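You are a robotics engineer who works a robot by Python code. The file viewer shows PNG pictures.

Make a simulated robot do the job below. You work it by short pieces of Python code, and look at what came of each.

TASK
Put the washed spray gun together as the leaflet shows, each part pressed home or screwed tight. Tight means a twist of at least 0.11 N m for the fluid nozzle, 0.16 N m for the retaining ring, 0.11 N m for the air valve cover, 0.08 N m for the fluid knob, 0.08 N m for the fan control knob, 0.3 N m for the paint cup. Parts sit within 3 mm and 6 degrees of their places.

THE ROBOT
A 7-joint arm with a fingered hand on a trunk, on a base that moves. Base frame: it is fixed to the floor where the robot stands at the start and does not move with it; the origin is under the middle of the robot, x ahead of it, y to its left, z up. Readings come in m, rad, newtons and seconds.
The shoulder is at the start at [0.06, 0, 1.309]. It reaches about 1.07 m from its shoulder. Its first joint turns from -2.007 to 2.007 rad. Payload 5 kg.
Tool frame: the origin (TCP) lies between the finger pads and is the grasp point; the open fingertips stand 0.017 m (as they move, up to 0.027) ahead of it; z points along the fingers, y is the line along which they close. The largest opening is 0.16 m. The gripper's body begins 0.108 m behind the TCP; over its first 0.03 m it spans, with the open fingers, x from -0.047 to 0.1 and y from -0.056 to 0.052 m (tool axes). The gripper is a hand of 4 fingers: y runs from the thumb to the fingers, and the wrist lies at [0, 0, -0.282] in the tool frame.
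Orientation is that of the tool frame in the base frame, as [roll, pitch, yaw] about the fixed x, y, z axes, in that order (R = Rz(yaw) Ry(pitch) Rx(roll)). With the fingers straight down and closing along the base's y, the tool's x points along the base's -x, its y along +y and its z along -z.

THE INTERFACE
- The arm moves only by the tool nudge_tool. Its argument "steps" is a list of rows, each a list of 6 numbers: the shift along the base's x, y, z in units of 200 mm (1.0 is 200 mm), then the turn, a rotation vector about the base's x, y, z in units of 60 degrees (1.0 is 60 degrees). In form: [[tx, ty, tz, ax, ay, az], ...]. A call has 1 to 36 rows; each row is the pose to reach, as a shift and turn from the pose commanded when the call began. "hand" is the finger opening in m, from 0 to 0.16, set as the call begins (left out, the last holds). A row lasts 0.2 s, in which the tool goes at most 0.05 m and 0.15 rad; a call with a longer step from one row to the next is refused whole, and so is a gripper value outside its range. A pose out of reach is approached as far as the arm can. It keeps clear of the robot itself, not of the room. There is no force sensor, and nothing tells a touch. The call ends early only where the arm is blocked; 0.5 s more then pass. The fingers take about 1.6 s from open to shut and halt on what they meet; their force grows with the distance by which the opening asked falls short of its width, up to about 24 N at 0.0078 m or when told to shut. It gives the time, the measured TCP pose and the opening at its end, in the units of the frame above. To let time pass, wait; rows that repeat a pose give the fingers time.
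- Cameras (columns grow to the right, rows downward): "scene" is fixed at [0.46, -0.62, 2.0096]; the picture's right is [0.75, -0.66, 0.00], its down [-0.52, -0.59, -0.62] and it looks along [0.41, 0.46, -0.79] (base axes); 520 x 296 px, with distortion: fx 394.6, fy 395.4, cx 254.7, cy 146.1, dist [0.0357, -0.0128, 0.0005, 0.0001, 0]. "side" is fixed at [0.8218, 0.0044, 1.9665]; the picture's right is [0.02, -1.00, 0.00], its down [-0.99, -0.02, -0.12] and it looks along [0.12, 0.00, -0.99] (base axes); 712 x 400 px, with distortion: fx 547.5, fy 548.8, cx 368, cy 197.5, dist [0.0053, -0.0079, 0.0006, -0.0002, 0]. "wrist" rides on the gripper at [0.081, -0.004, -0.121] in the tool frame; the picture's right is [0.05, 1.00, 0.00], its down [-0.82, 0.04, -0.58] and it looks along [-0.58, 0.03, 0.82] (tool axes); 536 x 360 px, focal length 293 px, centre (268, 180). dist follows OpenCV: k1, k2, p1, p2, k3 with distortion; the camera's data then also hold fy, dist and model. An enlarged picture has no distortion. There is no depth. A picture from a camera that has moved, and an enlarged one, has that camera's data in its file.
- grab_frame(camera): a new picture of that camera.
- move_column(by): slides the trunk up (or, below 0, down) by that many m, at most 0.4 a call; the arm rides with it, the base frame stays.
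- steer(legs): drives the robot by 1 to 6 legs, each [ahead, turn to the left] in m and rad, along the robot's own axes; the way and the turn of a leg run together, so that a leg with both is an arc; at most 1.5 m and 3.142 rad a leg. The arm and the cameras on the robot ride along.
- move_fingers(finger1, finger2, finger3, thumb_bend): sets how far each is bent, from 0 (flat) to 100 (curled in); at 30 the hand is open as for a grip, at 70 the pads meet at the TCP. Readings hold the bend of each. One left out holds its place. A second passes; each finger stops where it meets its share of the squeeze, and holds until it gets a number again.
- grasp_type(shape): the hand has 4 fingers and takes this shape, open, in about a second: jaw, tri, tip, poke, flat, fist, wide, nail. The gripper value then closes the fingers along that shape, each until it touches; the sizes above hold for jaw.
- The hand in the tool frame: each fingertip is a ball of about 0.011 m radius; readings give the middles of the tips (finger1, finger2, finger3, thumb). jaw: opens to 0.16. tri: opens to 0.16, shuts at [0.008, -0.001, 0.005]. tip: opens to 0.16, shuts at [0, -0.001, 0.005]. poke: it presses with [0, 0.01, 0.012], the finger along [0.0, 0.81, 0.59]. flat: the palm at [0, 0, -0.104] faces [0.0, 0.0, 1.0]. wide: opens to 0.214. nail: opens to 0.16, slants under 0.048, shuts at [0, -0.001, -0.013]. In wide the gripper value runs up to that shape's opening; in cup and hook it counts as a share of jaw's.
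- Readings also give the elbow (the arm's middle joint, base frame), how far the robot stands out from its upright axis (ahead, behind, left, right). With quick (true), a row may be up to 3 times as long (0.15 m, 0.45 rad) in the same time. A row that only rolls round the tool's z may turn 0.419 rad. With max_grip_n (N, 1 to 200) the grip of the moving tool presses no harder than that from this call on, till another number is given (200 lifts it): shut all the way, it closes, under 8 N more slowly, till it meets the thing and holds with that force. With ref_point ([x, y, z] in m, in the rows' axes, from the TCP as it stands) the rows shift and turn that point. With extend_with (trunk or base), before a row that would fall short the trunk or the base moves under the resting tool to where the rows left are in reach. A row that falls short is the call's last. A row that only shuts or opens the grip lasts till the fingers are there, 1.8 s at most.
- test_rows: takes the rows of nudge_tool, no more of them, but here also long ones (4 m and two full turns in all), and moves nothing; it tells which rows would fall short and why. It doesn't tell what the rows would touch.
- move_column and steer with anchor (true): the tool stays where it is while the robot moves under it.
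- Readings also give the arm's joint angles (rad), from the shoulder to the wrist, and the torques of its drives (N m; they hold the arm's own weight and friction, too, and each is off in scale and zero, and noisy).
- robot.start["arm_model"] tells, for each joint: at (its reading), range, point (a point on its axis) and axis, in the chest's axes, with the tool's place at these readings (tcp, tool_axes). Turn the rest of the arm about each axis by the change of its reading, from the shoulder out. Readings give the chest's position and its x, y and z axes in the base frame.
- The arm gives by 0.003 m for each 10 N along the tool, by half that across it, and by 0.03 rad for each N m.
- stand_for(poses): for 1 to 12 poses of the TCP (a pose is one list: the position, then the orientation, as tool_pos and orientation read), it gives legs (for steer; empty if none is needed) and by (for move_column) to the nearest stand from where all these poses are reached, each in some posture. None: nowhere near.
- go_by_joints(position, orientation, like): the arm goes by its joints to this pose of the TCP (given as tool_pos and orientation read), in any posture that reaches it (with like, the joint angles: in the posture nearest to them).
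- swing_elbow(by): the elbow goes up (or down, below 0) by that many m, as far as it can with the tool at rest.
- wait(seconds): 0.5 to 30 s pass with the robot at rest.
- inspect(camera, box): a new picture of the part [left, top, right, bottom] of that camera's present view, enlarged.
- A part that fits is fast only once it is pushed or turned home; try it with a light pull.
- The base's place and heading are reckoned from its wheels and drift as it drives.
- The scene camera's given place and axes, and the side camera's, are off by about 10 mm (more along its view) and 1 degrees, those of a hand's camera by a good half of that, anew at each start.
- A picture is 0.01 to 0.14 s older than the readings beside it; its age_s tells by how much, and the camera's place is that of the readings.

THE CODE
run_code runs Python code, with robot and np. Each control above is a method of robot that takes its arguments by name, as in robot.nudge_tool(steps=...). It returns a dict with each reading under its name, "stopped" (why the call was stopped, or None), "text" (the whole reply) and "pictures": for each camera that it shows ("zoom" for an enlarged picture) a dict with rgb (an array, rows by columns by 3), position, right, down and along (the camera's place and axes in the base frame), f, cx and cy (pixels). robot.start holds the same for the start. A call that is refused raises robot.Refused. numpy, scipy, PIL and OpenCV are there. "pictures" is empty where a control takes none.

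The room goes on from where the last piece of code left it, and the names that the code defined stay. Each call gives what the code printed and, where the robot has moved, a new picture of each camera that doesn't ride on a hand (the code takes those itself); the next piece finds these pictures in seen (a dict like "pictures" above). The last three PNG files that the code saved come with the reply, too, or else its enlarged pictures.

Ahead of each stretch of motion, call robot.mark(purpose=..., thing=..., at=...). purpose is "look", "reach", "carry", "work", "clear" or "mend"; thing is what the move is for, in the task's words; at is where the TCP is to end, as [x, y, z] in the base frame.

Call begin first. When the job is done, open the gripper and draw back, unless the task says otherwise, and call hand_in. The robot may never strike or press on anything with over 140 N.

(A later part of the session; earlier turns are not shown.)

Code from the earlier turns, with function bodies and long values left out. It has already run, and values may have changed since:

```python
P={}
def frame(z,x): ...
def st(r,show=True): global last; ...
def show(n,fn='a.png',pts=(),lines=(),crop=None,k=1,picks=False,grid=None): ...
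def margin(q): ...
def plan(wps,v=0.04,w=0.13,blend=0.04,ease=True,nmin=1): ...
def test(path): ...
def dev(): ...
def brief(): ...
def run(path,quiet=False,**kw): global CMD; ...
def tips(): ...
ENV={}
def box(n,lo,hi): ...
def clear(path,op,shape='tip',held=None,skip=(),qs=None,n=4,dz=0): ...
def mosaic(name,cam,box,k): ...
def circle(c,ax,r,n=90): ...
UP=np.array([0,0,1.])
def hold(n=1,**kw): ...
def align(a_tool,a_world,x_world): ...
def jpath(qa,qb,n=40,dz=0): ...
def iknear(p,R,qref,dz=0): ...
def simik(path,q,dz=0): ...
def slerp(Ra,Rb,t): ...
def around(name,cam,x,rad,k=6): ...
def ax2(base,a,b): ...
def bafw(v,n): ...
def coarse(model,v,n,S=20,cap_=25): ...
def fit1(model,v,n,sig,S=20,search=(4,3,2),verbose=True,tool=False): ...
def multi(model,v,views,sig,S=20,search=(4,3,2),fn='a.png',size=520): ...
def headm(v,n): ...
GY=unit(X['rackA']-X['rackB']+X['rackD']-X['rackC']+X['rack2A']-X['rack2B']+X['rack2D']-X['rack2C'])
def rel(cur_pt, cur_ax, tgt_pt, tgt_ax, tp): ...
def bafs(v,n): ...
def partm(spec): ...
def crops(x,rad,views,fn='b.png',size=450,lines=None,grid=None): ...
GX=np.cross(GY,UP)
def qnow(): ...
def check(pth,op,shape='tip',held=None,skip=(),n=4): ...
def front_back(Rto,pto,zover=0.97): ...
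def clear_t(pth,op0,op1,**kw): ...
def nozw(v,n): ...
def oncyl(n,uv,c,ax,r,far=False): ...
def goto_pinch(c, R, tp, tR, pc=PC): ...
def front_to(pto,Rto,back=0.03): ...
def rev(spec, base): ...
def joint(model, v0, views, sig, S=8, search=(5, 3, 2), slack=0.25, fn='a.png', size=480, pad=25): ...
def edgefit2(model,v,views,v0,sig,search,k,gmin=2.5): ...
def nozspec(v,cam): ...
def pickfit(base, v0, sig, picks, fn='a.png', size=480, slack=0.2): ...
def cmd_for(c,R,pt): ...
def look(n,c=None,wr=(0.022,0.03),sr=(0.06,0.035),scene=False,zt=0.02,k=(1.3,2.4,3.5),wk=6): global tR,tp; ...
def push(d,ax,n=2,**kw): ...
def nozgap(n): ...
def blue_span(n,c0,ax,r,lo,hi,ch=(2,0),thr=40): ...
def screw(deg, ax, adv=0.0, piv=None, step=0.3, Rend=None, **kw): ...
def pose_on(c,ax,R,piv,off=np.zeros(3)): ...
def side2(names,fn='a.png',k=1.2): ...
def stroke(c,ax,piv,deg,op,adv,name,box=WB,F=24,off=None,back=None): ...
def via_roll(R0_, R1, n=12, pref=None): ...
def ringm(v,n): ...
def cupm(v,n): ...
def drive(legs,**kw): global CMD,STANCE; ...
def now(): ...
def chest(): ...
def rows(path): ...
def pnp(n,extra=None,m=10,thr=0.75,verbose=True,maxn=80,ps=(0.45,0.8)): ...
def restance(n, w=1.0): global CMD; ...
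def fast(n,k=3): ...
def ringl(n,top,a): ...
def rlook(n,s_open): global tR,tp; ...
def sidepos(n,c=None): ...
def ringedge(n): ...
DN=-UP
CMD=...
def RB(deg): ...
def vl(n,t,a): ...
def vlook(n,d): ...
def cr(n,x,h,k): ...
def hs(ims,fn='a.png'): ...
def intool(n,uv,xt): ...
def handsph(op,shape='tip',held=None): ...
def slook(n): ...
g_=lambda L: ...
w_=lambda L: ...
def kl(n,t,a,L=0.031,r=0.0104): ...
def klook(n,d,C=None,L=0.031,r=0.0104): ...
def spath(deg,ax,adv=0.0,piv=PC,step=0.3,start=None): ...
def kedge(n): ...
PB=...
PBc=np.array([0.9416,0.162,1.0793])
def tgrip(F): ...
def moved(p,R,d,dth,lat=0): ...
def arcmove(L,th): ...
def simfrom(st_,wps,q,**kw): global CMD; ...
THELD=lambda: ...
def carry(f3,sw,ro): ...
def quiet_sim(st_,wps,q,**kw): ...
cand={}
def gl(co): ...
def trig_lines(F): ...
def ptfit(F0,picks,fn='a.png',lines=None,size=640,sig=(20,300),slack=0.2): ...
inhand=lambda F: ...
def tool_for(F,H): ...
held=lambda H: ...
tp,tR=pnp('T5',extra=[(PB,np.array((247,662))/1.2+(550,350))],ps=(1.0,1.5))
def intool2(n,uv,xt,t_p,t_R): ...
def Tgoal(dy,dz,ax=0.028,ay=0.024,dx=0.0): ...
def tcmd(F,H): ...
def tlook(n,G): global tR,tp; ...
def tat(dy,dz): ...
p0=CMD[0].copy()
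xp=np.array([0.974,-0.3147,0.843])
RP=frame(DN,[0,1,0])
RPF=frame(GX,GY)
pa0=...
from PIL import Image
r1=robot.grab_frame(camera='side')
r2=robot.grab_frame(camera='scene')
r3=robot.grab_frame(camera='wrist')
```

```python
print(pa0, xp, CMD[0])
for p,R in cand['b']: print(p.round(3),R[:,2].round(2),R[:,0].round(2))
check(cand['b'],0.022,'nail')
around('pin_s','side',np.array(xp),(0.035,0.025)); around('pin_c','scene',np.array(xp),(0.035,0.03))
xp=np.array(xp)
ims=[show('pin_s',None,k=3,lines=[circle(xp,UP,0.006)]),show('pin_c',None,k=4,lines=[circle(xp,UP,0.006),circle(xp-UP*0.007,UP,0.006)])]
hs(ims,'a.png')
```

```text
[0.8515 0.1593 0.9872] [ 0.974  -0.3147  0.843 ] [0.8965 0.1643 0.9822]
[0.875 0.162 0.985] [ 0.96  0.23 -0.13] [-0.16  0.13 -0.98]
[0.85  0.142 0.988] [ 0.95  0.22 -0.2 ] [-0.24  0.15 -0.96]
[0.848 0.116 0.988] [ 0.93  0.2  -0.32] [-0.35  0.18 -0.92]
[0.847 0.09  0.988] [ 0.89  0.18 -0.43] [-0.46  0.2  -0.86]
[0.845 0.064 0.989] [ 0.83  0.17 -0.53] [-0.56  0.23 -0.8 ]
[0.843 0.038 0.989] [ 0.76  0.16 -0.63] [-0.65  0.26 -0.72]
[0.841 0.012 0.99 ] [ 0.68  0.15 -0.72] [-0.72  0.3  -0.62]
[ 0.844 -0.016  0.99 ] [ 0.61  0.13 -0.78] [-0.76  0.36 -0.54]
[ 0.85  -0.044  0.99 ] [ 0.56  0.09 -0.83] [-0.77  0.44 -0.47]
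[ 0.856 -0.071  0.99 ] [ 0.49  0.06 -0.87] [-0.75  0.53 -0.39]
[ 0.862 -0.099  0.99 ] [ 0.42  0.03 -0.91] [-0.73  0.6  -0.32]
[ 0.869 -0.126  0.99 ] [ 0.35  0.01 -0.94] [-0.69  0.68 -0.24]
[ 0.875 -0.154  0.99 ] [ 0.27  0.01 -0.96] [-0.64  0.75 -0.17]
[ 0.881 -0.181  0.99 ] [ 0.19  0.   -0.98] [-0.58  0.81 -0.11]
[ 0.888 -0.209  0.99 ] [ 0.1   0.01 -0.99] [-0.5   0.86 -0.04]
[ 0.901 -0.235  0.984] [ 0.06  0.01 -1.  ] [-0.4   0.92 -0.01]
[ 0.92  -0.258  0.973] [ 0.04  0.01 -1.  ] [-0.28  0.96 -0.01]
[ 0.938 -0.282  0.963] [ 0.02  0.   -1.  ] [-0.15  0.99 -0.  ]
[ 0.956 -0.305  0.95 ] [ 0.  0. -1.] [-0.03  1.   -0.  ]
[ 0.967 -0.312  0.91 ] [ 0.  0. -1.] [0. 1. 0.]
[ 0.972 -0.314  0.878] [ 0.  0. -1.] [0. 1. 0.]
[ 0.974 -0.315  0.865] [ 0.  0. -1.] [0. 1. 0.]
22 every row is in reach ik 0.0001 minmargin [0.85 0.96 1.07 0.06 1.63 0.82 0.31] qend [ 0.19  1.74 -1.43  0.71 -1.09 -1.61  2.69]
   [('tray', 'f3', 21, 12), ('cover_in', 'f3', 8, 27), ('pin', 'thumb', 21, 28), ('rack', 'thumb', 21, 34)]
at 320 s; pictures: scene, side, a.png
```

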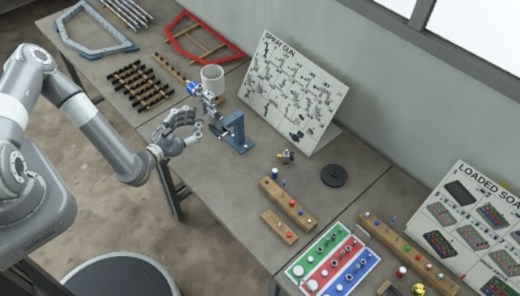

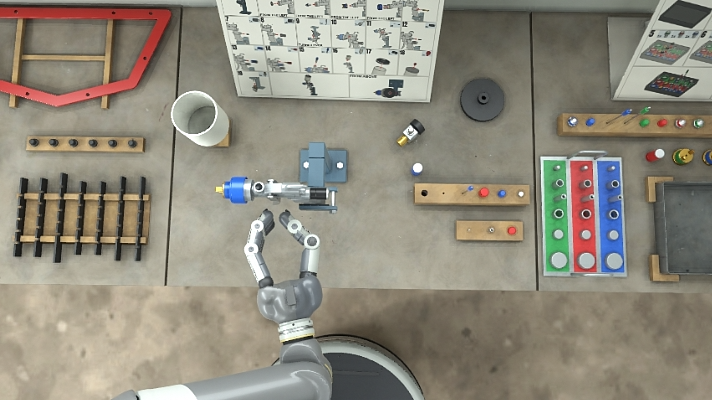

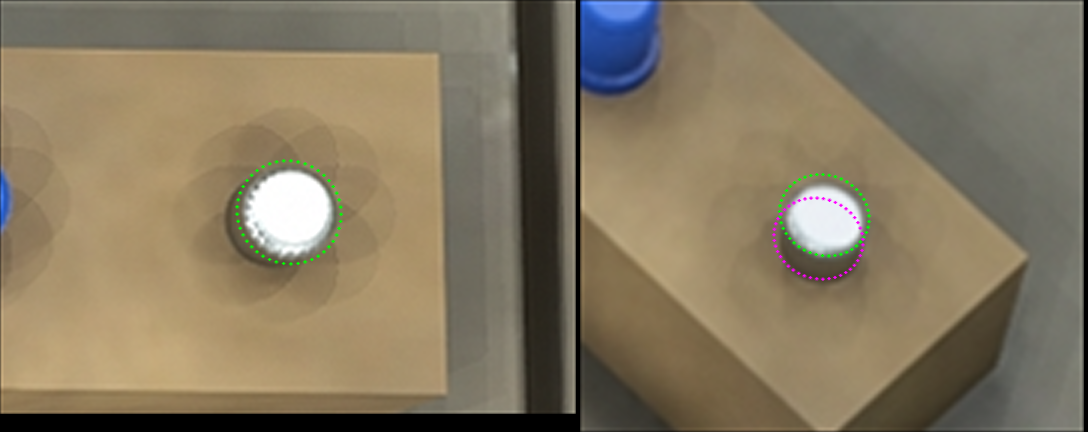

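```python
pb_=cand['b']
print(clear(pb_[1:2],0.16,'nail'))
print(clear_t(pb_[2:],0.16,0.022,shape='nail'))
robot.mark(purpose='reach',thing='trigger pin',at=[0.974,-0.3147,0.838])
p0_=((CMD[0]*0.6+pb_[0][0]*0.4),CMD[1])
run([pb_[0],pb_[1]],quiet=True)
st(robot.grasp_type(shape='nail'),False); brief()
run(pb_[2:],hand=0.022)
tips()
look('Pn1',c=xp,wr=(0.03,0.035),sr=None,k=(1.3,2.4,3.5))
show('Pn1z','a.png',k=1.3,grid=50,lines=[circle(xp,UP,0.0055),circle(xp-UP*0.007,UP,0.0055)])
show('Pn1','b.png',k=0.8)
```

```text
[('clampbolt', 'thumb', 0, 47), ('clamp', 'thumb', 0, 54), ('handle', 'thumb', 0, 73), ('handle2', 'thumb', 0, 77)]
[(12, 'tray', 'f3', 19), (18, 'tray', 'f3', 18), (27, 'cover_in', 'f3', 6)]
t 321.6 stop None pos [0.847, 0.1396, 0.9861] dev mm [-3.3  0.3 -1.4] mrad [-3.  -4.   0.8] open 0.1592 q [-1.103, 1.623, -0.661, 2.417, 1.196, -2.053, 0.346] cz 1.3086
t 326.0 stop None pos [0.9713, -0.3151, 0.863] dev mm [-0.9  3.  -2. ] mrad [-1.  -0.6  0.1] open 0.0227 q [0.175, 1.749, -1.422, 0.728, -1.089, -1.599, 2.676] cz 1.3104
tips [[0.0299, 0.1223, -0.0115], [-0.0005, 0.0218, -0.0119], [-0.0299, 0.1235, -0.0125], [0.0003, -0.0239, -0.0139]] bend [3.0, 70.0, 2.0, 54.0] open 0.0227
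Pn1 matches 19 vis-meas [-0.84 -0.75  0.13 -0.28  0.52  0.63] vis-cmd [-2.08  2.19 -1.33] [-0.7  0.8  1.9]
at 326 s; pictures: scene, side, z.png, a.png, b.png
```

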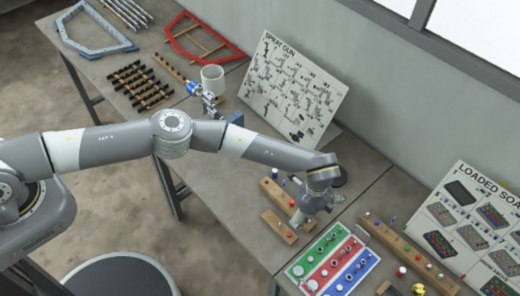

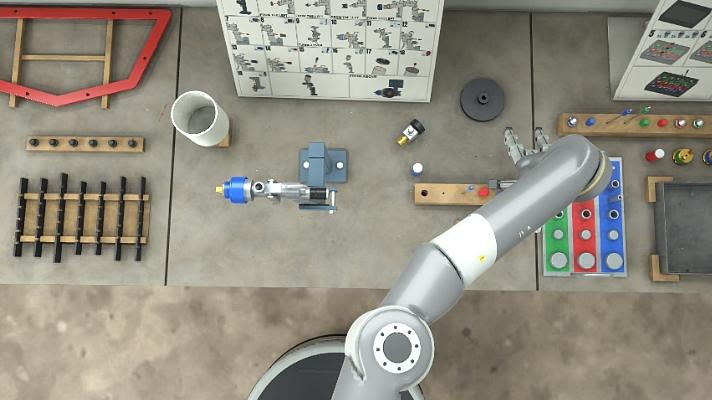

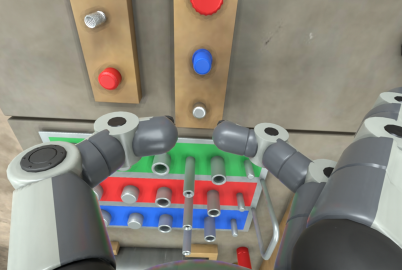

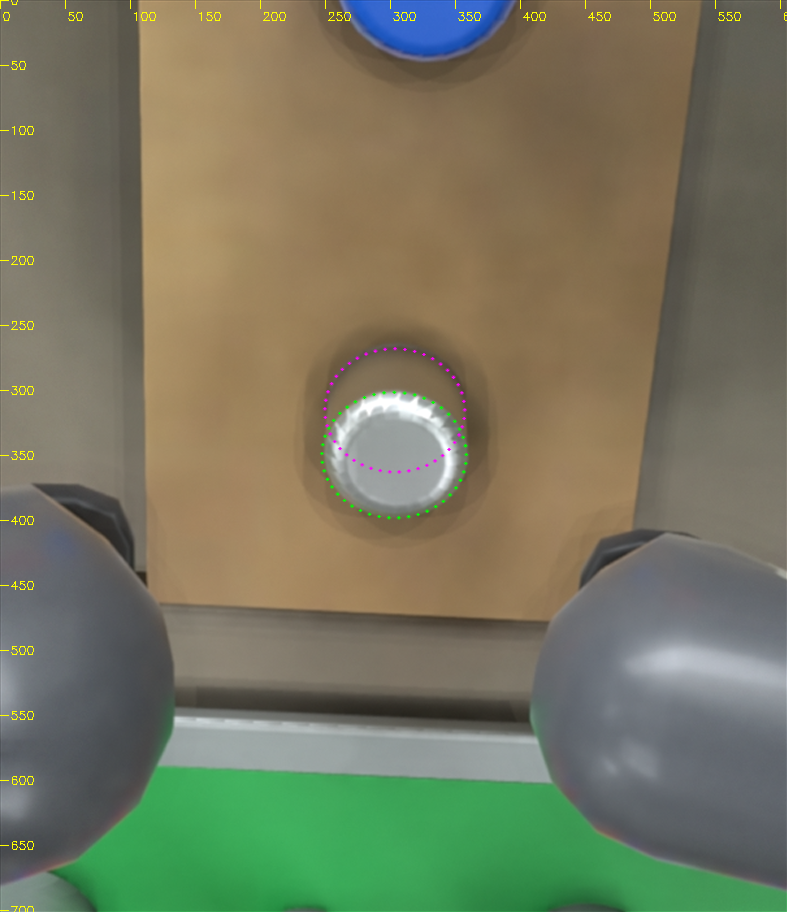

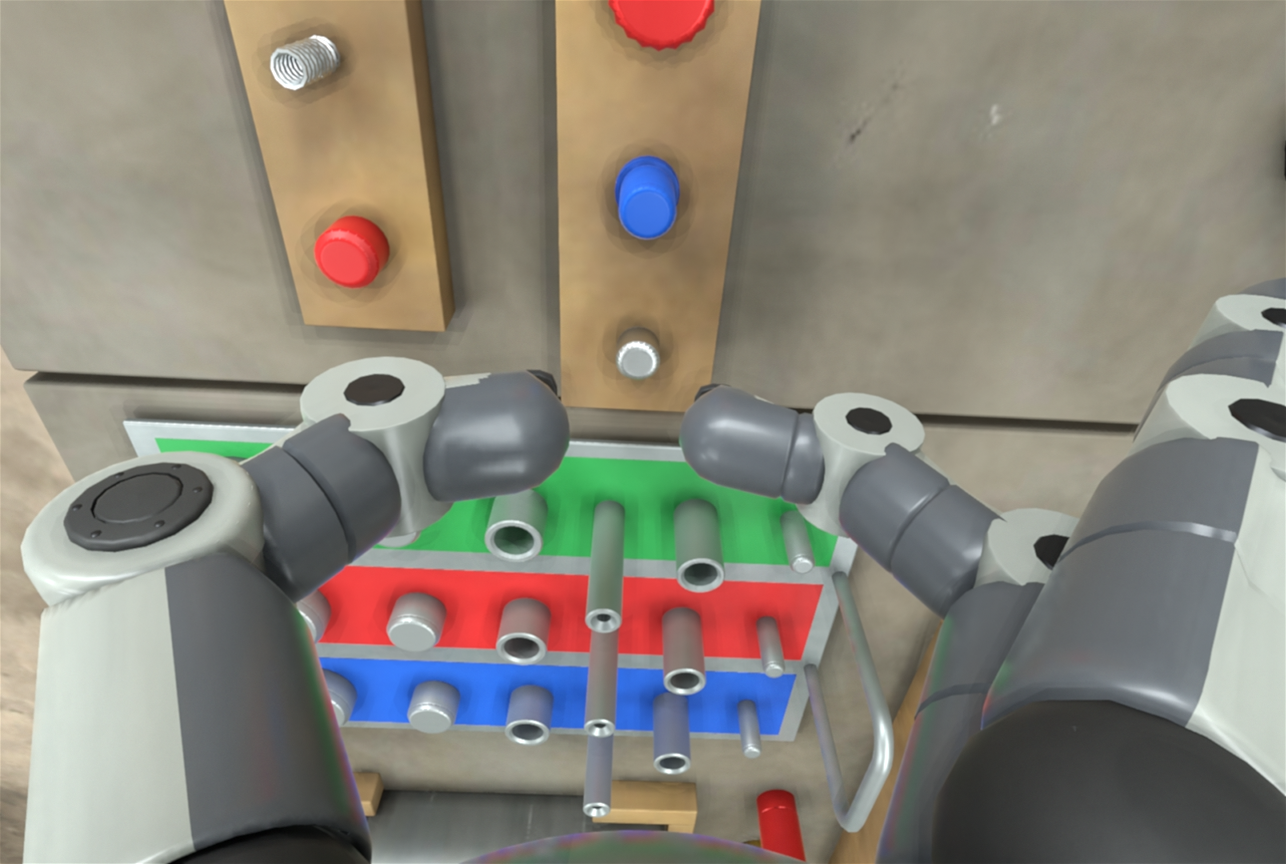

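```python
im=show('Pn1z',None,crop=(210,230,400,420),k=4,grid=20)
im2=np.clip((im.astype(float)-60)*2.2,0,255).astype(np.uint8)
hs([im,im2],'a.png')
hs([show('pin_s',None,crop=(60,35,130,105),k=9,grid=10),show('pin_c',None,crop=(35,30,85,80),k=12,grid=10)],'b.png')
```

```text
at 326 s; pictures: a.png, b.png
```

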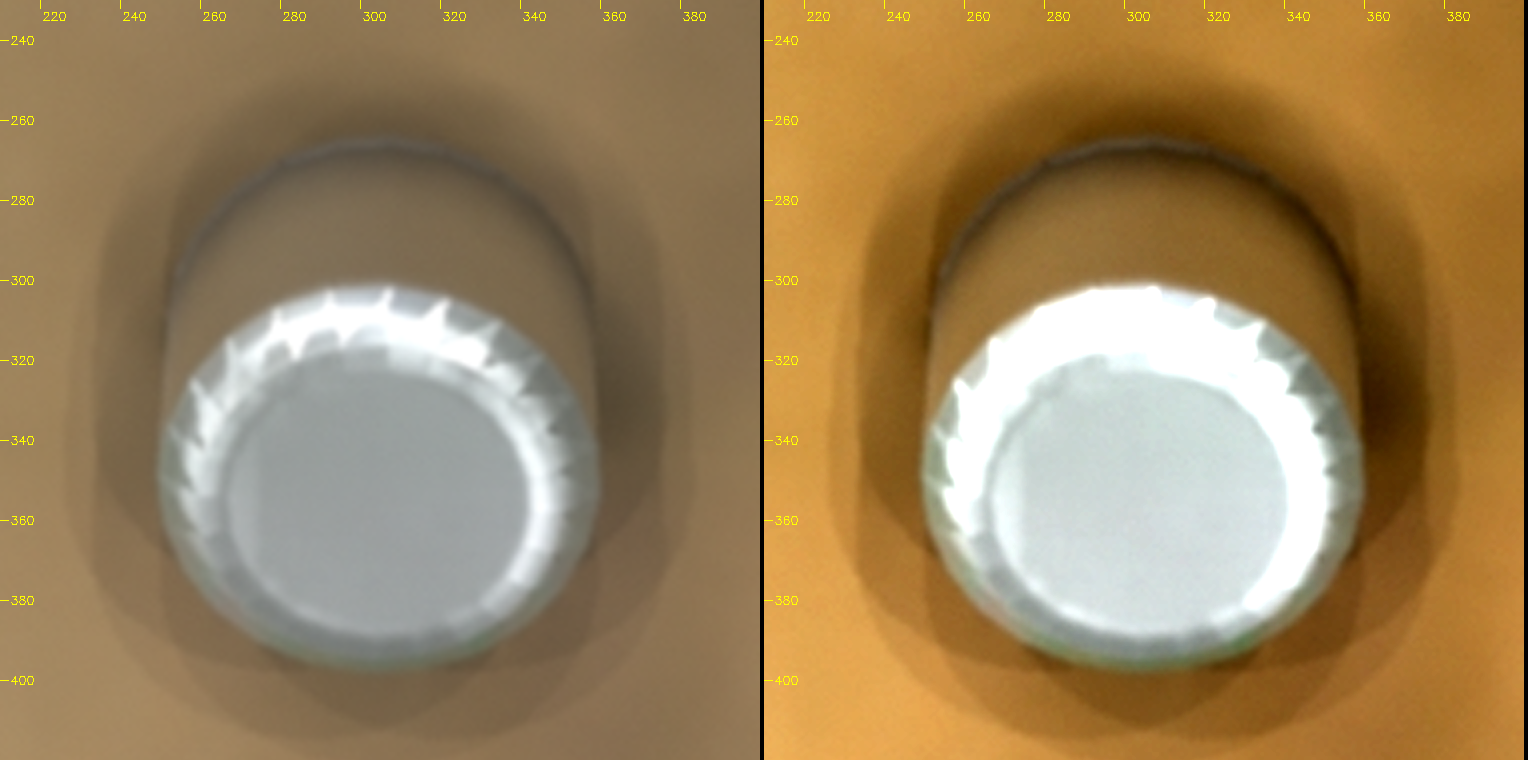

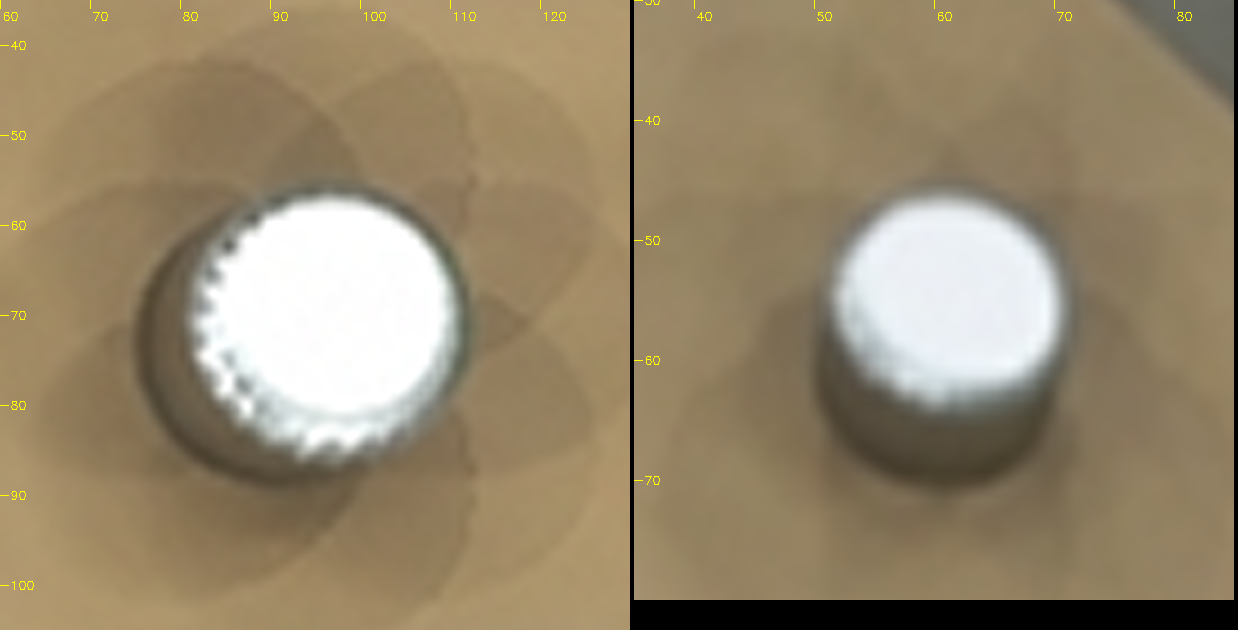

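```python
def px(L,k,o): return [(o[0]+u/k,o[1]+v/k) for u,v in L]
picks={'Pn1z':(1,[(lambda v:('a',0,v[5]),px([(160,470),(598,480),(380,285),(390,670),(230,335),(530,345),(230,615),(545,612)],4,(210,230))),
                 (lambda v:('a',v[6],v[5],'near'),px([(380,140),(280,162),(480,165),(205,232),(555,235)],4,(210,230)))]),
 'pin_s':(1,[(lambda v:('a',0,v[5]),px([(470,315),(330,182),(425,215),(430,418),(190,320),(325,460)],9,(60,35))),
             (lambda v:('a',v[6],v[5],'near'),px([(138,345),(175,445),(265,487),(165,262)],9,(60,35)))]),
 'pin_c':(1,[(lambda v:('a',0,v[5]),px([(1070-634,305),(945-634,185),(828-634,285),(950-634,410)],12,(35,30))),
             (lambda v:('a',v[6],v[5],'near'),px([(945-634,490),(870-634,465),(1020-634,460)],12,(35,30)))])}
v=pickfit(UP,np.r_[xp*1000,0,0,5.5,7],np.array([5,5,5,2,2,1,3]),picks)
print(tp,tR.round(3))
```

```text
fit [ 974.16 -315.09  842.2    -0.11    0.41    5.45    7.66] sd [0.08 0.2  0.37 1.97 2.   0.03 0.14] slack [ 0.01  0.01 -0.01  0.   -0.11  0.07] 
 res [-0.1  0.1  0.7  0.2  0.6 -0.7 -0.6  1.5  0.6  0.6 -0.1 -1.1 -1.6 -0.3 -0.2  0.3 -0.6 -0.  -0.1 -0.3  0.3  0.1 -0.3 -0.3  0.3  0.1  0.1  0.3 -0.   0.1]
[ 0.9719 -0.3125  0.8637] [[-0.002  1.    -0.001]
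 [ 1.     0.002 -0.001]
 [-0.001 -0.001 -1.   ]]
at 326 s; pictures: a.png
```

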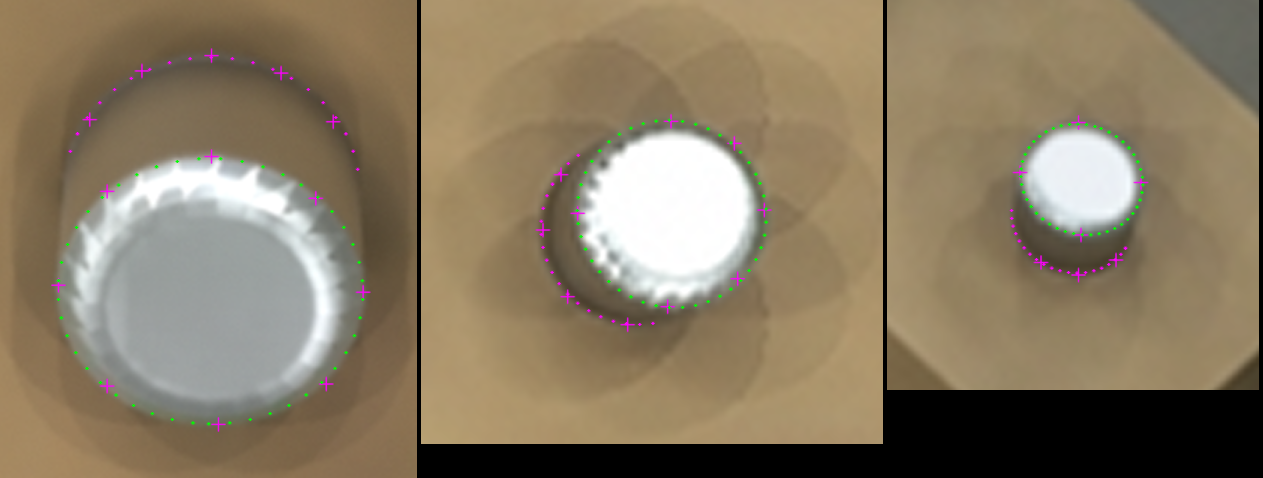

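```python
xp=np.array([0.97416,-0.31509,0.8422])
tgt=np.array([xp[0]+0.0006,xp[1],0.8343])
c_=tgt-(tp-CMD[0])
mid_=np.r_[c_[:2],CMD[0][2]-0.012]
run(plan([(mid_,CMD[1]),(c_,CMD[1])],v=0.01,blend=0.005))
look('Pn2',c=xp,wr=(0.03,0.022),sr=None,k=(1.5,2.4,3.5))
show('Pn2z','a.png',k=1.5,grid=50,lines=[circle(xp,UP,0.00545),circle(xp-UP*0.00766,UP,0.00545)])
print(tp, tR.T@(xp-tp)*1000); tips()
```

```text
t 327.4 stop None pos [0.9725, -0.3178, 0.8346] dev mm [-2.6  2.9 -1. ] mrad [-3.  -2.6  0.1] open 0.0227 q [0.227, 1.792, -1.424, 0.618, -1.103, -1.553, 2.709] cz 1.3104
Pn2 matches 9 vis-meas [-0.01  0.15 -0.26 -0.05  0.29  0.45] vis-cmd [-1.81  2.58 -1.46] [-1.8 -1.5  2.3]
[ 0.975  -0.3147  0.8342] [-0.4085 -0.8586 -8.0349]
tips [[0.0299, 0.1223, -0.0115], [-0.0005, 0.0218, -0.0119], [-0.0299, 0.1235, -0.0125], [0.0003, -0.0239, -0.0139]] bend [3.0, 70.0, 2.0, 54.0] open 0.0227
at 327 s; pictures: scene, side, z.png, a.png
```

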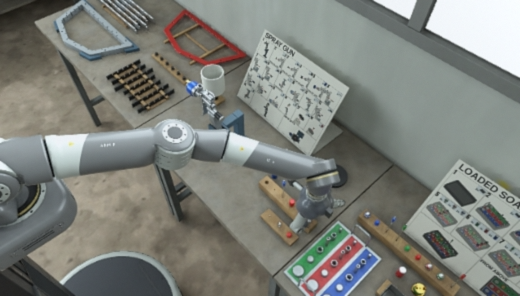

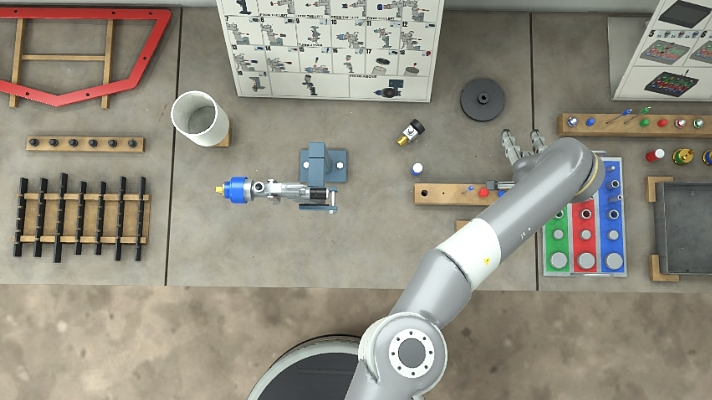

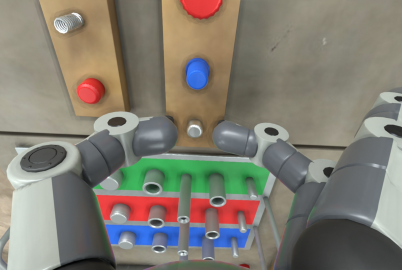

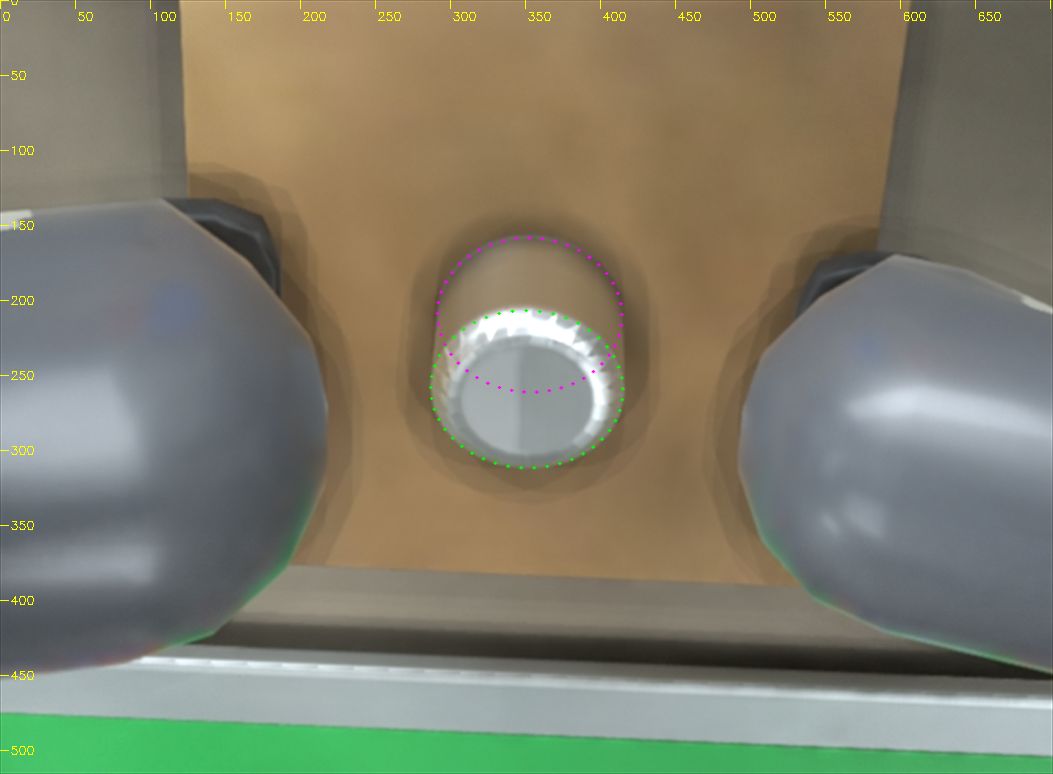

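```python
run([(CMD[0]+np.array([0,-0.0003,-0.0009]),CMD[1])],quiet=True)
hold(2,hand=0.0,max_grip_n=5)
look('Pn3',c=xp,wr=(0.03,0.022),sr=None,k=(1.5,2.4,3.5))
show('Pn3z','a.png',k=1.5,grid=50,lines=[circle(xp,UP,0.00545),circle(xp-UP*0.00766,UP,0.00545)])
print(tp, tR.T@(xp-tp)*1000); tips()
```

```text
t 329.6 stop None pos [0.9739, -0.3185, 0.834] dev mm [-1.2  2.5 -0.7] mrad [-3.  -2.6  0.1] open 0.0057 q [0.232, 1.792, -1.424, 0.611, -1.105, -1.552, 2.712] cz 1.3104
Pn3 matches 11 vis-meas [ 0.25  0.02  0.46 -0.2   0.58  0.5 ] vis-cmd [-1.41  2.04 -0.71] [-1.7 -1.3  2.1]
[ 0.9754 -0.3155  0.834 ] [ 0.4401 -1.263  -8.186 ]
tips [[0.0293, 0.1169, -0.0079], [-0.0002, 0.0105, -0.0121], [-0.0298, 0.1157, -0.0075], [0.0, -0.0173, -0.014]] bend [9.0, 74.0, 8.0, 59.0] open 0.0057
at 330 s; pictures: scene, side, z.png, a.png
```

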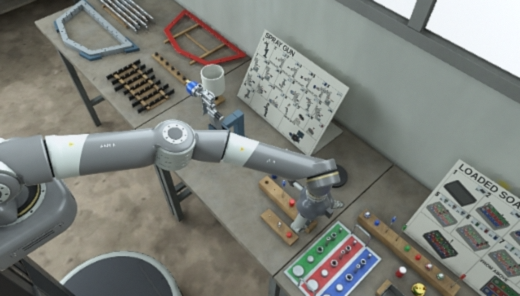

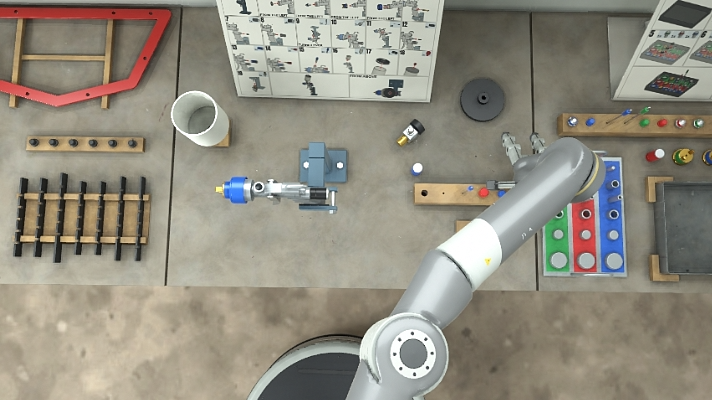

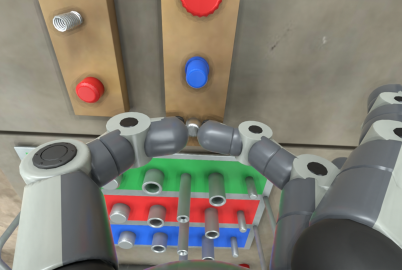

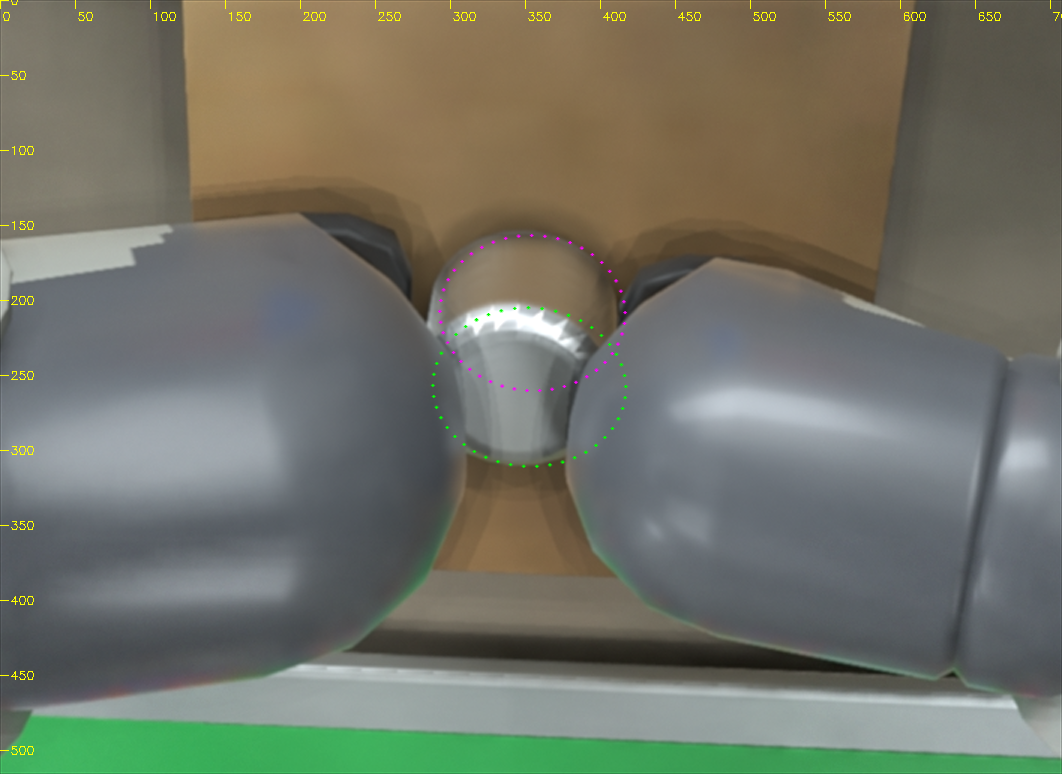

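```python
ENV.pop('pin',None)
robot.mark(purpose='carry',thing='trigger pin',at=[0.925,0.162,1.0793])
p0=CMD[0].copy()
run([(p0+UP*d,CMD[1]) for d in (0.004,0.011,0.019,0.027,0.035,0.043,0.051,0.056)])
look('Pn4',wr=(0.03,0.03),sr=None,scene=(0.05,0.05),zt=0.01,k=(1.3,2.4,4))
tips()
```

```text
t 331.7 stop None pos [0.9741, -0.3186, 0.8886] dev mm [-1.   2.4 -2.1] mrad [-3.  -2.6  0.1] open 0.0026 q [0.166, 1.719, -1.443, 0.749, -1.068, -1.644, 2.684] cz 1.3103
Pn4 matches 21 vis-meas [-0.41  0.94  0.81 -0.02  0.41  0.38] vis-cmd [-1.4   2.93 -0.7 ] [-2.2 -2.3  2.9]
tips [[0.0309, 0.1004, 0.002], [0.0003, 0.0103, -0.0122], [-0.0297, 0.1004, 0.0024], [0.0, -0.0173, -0.014]] bend [22.0, 74.0, 22.0, 59.0] open 0.0026
at 332 s; pictures: scene, side, z.png, a.png, c.png
```

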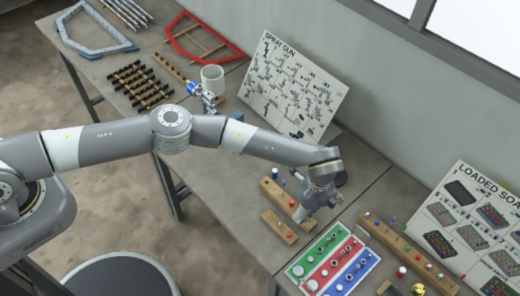

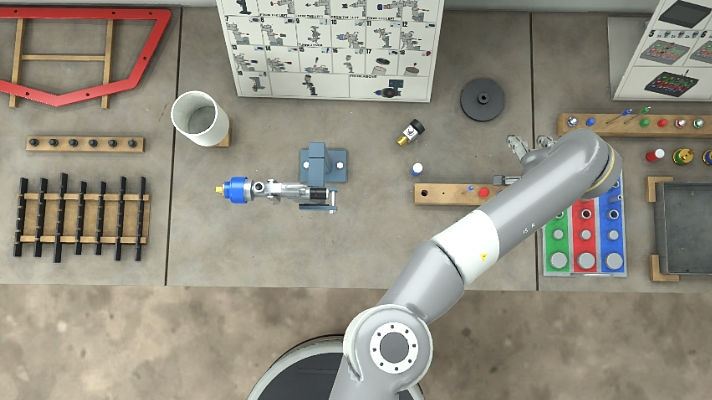

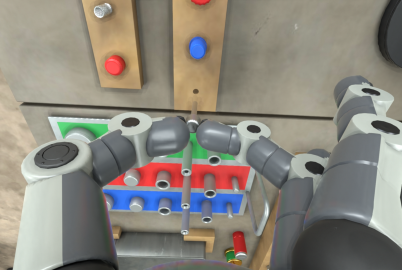

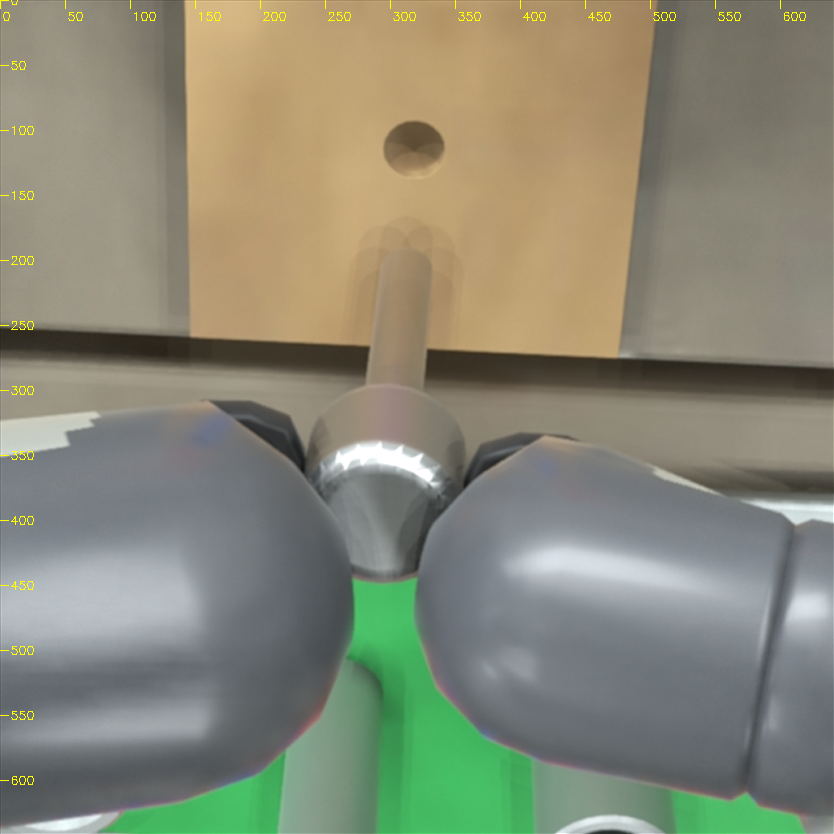

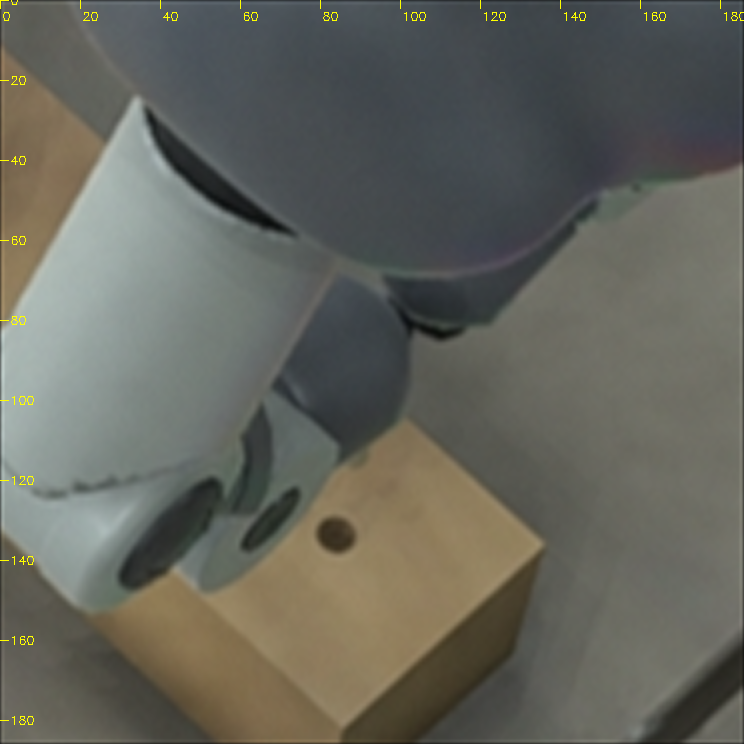

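```python
im=show('Pn4z',None,crop=(220,160,390,460),k=3,grid=20)
g=im.astype(float); im2=np.clip((g-g.mean((0,1)))*3+128,0,255).astype(np.uint8)
hs([im,im2],'a.png')
for uv in [(310,205),(296,345+50),(297,330+18)]: print(intool('Pn4z',uv,0.0004)*1000)
print(PBc,PB,GX,RPF.round(3))
```

```text
[ 0.4    -1.7677 32.2805]
[ 0.4    -2.1634 -3.2764]
[ 0.4    -2.3003  4.4036]
[0.9416 0.162  1.0793] [0.9308 0.162  1.0793] [ 1.      0.0067 -0.    ] [[-0.007  0.     1.   ]
 [ 1.     0.     0.007]
 [ 0.     1.    -0.   ]]
at 332 s; pictures: a.png
```

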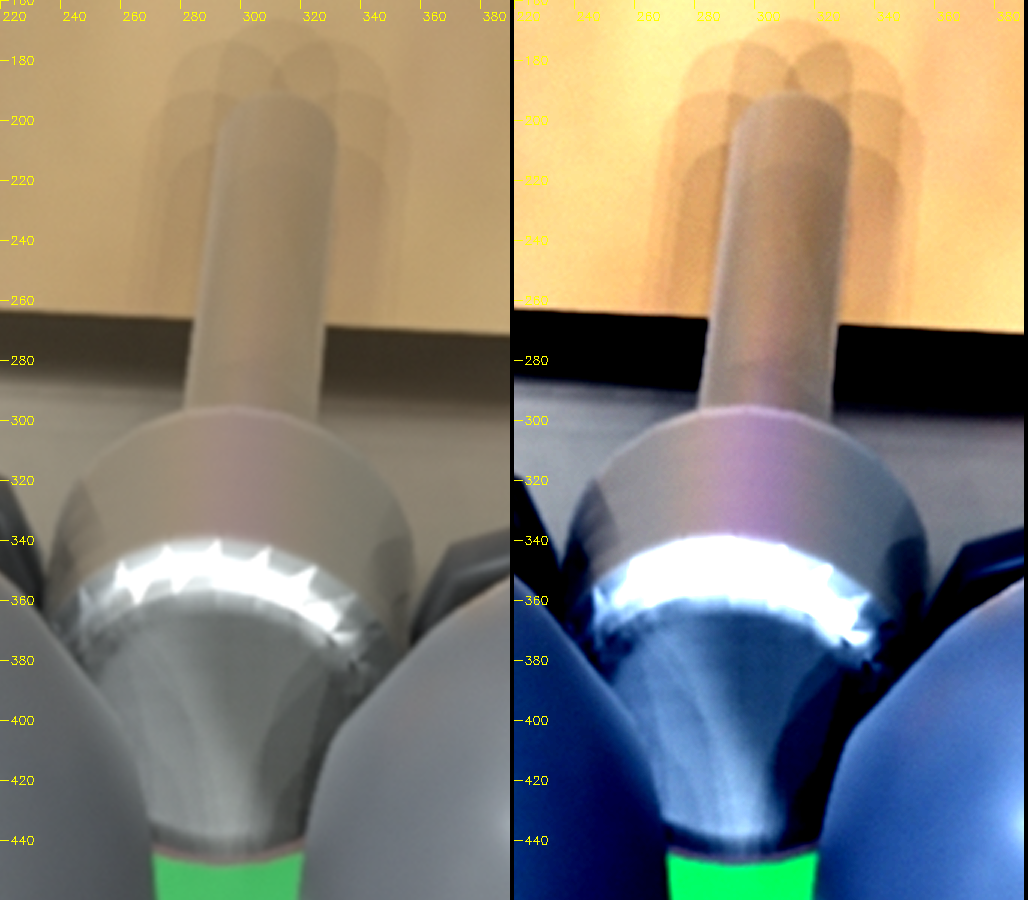

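```python
bx=P['Pn4z']['box']; 
for i in range(3): robot.grab_frame(camera='side')
mosaic('Pn5z','wrist',bx,6)
hs([show(n,None,crop=(220,160,390,460),k=2.6,grid=20) for n in('Pn4z','Pn5z')],'a.png')
r=robot.grab_frame(camera='side'); print(r.get('clock'),r.get('fingertips'),r.get('opening'))
TFACE=PBc-GX*0.0142
hp=np.array([[0.0004,-0.002,z,r] for z,r in[(0,0.0055),(0.008,0.0023),(0.014,0.0023),(0.02,0.0023),(0.026,0.0023),(0.031,0.0023)]])
```

```text
None None None
at 332 s; pictures: a.png
```

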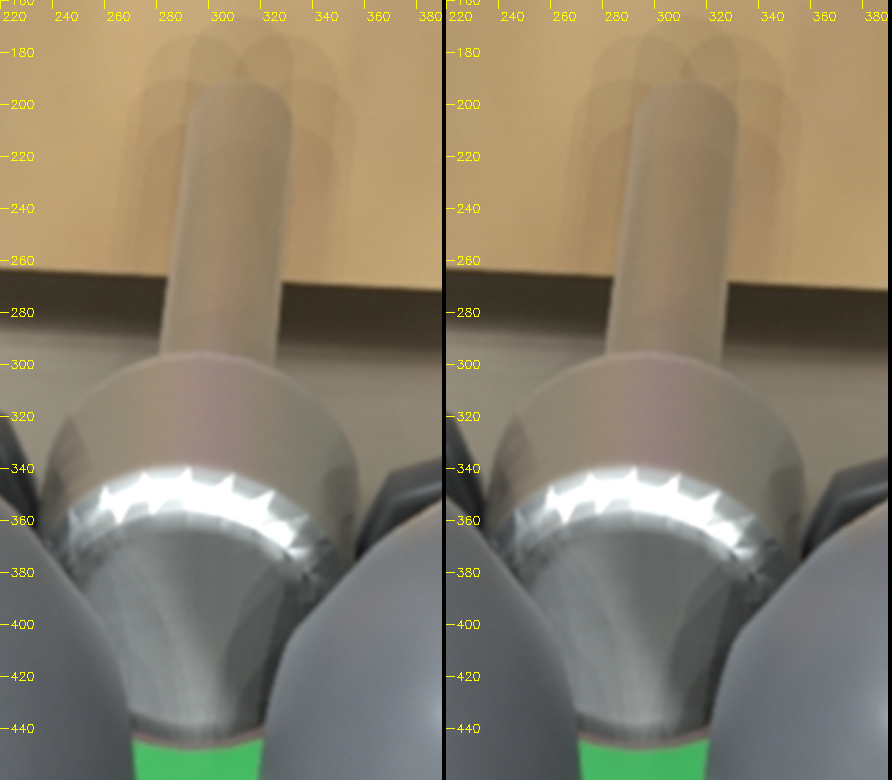

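```python
pre=TFACE-GX*0.043-RPF@np.array([0.0004,-0.002,0]); fin=TFACE-GX*0.004-RPF@np.array([0.0004,-0.002,0])
print(pre,fin)
f_,roll=via_roll(CMD[1],RPF); print(roll)
def trial(wps,dz=0,**kw):
    p=plan(wps,**kw); q,e=simik(p,qnow(),dz); m=np.array([margin(a) for a in q]).min(0)
    c=clear(p,0.005,'nail',hp,(),q,3,dz)
    print(len(p),'ik',e.max().round(4),'m',m.round(2),'qend',q[-1].round(2),c); return p,q
A={}
for name,wps in {
 'a':[(np.array([0.955,-0.31,0.96]),f_(0.05)),(np.array([0.885,-0.2,1.0]),f_(0.25)),(np.array([0.87,0.05,1.06]),f_(0.8)),(pre-GX*0.01,RPF),(pre,RPF)],
 'b':[(np.array([0.955,-0.31,0.96]),f_(0.02)),(np.array([0.885,-0.2,1.0]),f_(0.1)),(np.array([0.865,0.05,1.05]),f_(0.6)),(pre-GX*0.012,f_(0.97)),(pre,RPF)],
 'c':[(np.array([0.955,-0.31,0.96]),f_(0.02)),(np.array([0.89,-0.2,1.0]),f_(0.1)),(np.array([0.875,0.05,1.05]),f_(0.5)),(pre-GX*0.008-GY*0.02,f_(0.85)),(pre,RPF)],
 }.items():
    for dz in(0,0.06,-0.06):
        print(name,dz,end=' '); A[name,dz]=trial(wps,dz)
```

```text
[0.8844 0.1612 1.0813] [0.9234 0.1615 1.0813]
-0.006736814737180542
a 0 17 ik 0.0001 m [0.91 1.02 1.13 0.02 1.57 0.95 0.36] qend [-1.04  1.26 -0.57  2.42  1.29 -1.9   1.32] [('trig_in', 'held', 16, 9), ('fanb', 'held', 16, 14), ('tray', 'spare', 0, 17)]
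a 0.06 17 ik 0.0001 m [1.06 0.93 1.13 0.12 1.47 0.8  0.35] qend [-0.89  1.36 -0.42  2.3   1.39 -2.06  1.32] [('trig_in', 'held', 16, 9), ('fanb', 'held', 16, 14), ('tray', 'spare', 0, 17)]
a -0.06 17 ik 0.0465 m [0.72 1.1  1.09 0.   1.72 1.11 0.35] qend [-1.23  1.21 -0.78  2.52  1.14 -1.69  1.34] [('trig_in', 'held', 16, 9), ('fanb', 'held', 16, 14), ('tray', 'spare', 0, 17)]
b 0 18 ik 0.0079 m [0.54 1.02 1.12 0.   1.63 1.15 0.35] qend [-1.41  1.56 -0.8   2.42  1.24 -1.48  1.48] [('trig_in', 'held', 17, 9), ('fanb', 'held', 17, 14), ('hook', 'spare', 11, 16)]
b 0.06 18 ik 0.0001 m [0.66 0.93 1.12 0.07 1.49 1.23 0.33] qend [-1.29  1.6  -0.66  2.3   1.37 -1.6   1.42] [('trig_in', 'held', 17, 9), ('fanb', 'held', 17, 14), ('hook', 'spare', 11, 16)]
b -0.06 18 ik 0.0602 m [0.42 1.1  1.04 0.   1.78 1.07 0.33] qend [-1.53  1.57 -0.97  2.52  1.05 -1.34  1.58] [('trig_in', 'held', 17, 9), ('fanb', 'held', 17, 14), ('hook', 'spare', 11, 16)]
c 0 19 ik 0.0001 m [0.41 0.99 1.12 0.   1.67 1.15 0.35] qend [-1.55  1.72 -0.86  2.42  1.19 -1.29  1.57] [('hook', 'spare', 12, 3), ('trig_in', 'held', 18, 9), ('fanb', 'held', 18, 14)]
c 0.06 19 ik 0.0001 m [0.5  0.93 1.12 0.08 1.52 1.23 0.33] qend [-1.46  1.74 -0.73  2.3   1.35 -1.39  1.47] [('hook', 'spare', 12, 3), ('trig_in', 'held', 18, 9), ('fanb', 'held', 18, 14)]
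c -0.06 19 ik 0.046 m [0.33 0.98 1.03 0.   1.78 1.08 0.33] qend [-1.63  1.72 -1.02  2.52  0.99 -1.21  1.69] [('hook', 'spare', 12, 3), ('trig_in', 'held', 18, 9), ('fanb', 'held', 18, 14)]
at 332 s; pictures: none, as the robot has not moved
```

```python
wps=[(np.array([0.955,-0.31,0.96]),f_(0.05)),(np.array([0.89,-0.2,1.0]),f_(0.25)),(np.array([0.874,0.04,1.06]),f_(0.78)),(pre-GX*0.004-GY*0.01,f_(0.99)),(pre,RPF)]
pth,q=trial(wps,0,v=0.035,w=0.11); print(test(pth))
print(clear(pth[:4],0.005,'nail',hp)); print(clear(pth[4:-3],0.005,'nail',hp,n=6))
fin_path=[(pre+(fin-pre)*t,RPF) for t in(0.25,0.5,0.75,1)]
print(clear(fin_path,0.005,'nail',None,n=8))
```

```text
19 ik 0.0001 m [0.89 1.01 1.13 0.02 1.57 0.98 0.36] qend [-1.06  1.28 -0.58  2.42  1.29 -1.88  1.33] [('trig_in', 'held', 18, 9), ('fanb', 'held', 18, 14), ('tray', 'spare', 0, 15)]
every row is in reach
[('tray', 'spare', 0, 15), ('filter', 'held', 0, 39), ('rack', 'held', 0, 41), ('fan', 'held', 0, 70)]
[('barrel', 'held', 11, 26), ('cover_in', 'held', 11, 35), ('lowb', 'held', 11, 36), ('fanb', 'held', 11, 38), ('hook', 'spare', 10, 40), ('handle2', 'held', 11, 44)]
[('trig_in', 'thumb', 3, 5), ('barrel', 'thumb', 3, 8), ('fanb', 'f2', 3, 10), ('cupport', 'f2', 3, 14), ('head', 'thumb', 3, 24), ('lowb', 'thumb', 3, 25), ('ring_in', 'thumb', 3, 27), ('trig_in2', 'thumb', 3, 28)]
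at 332 s; pictures: scene, side
```

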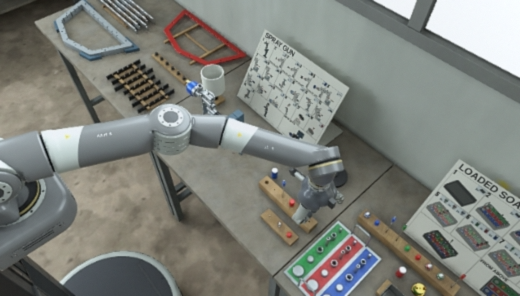

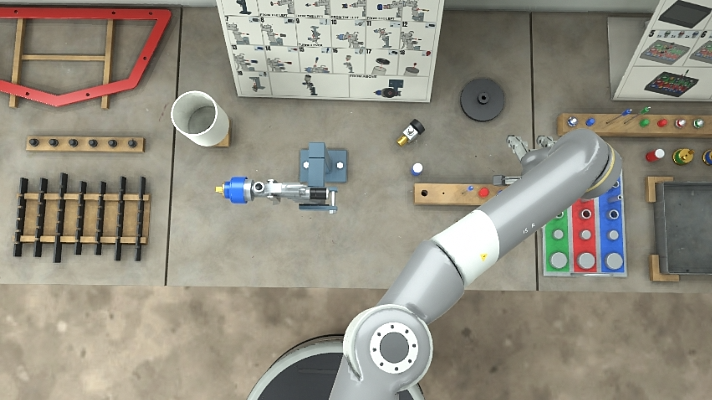

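```python
run(pth); tips()
look('Pn6',c=TFACE-GX*0.02,wr=(0.025,0.035),sr=(0.03,0.045),scene=(0.05,0.05),k=(1.2,2.6,3.5))
print(tp)
```

```text
t 336.0 stop None pos [0.8828, 0.1605, 1.0811] dev mm [-1.7  2.4 -0.2] mrad [-2.  -3.8  0.4] open 0.0025 q [-1.107, 1.3, -0.602, 2.424, 1.297, -1.841, 1.339] cz 1.3094
tips [[0.0298, 0.1001, 0.0019], [0.0003, 0.0103, -0.0122], [-0.0297, 0.1004, 0.0024], [0.0005, -0.016, -0.0142]] bend [22.0, 74.0, 22.0, 59.0] open 0.0025
Pn6 matches 11 vis-meas [-0.09  0.57 -0.58  0.64  0.42  0.26] vis-cmd [-2.48  3.17 -0.7 ] [-1.9 -3.3  0.9]
[0.8819 0.1644 1.0806]
at 336 s; pictures: scene, side, a.png, b.png, c.png
```

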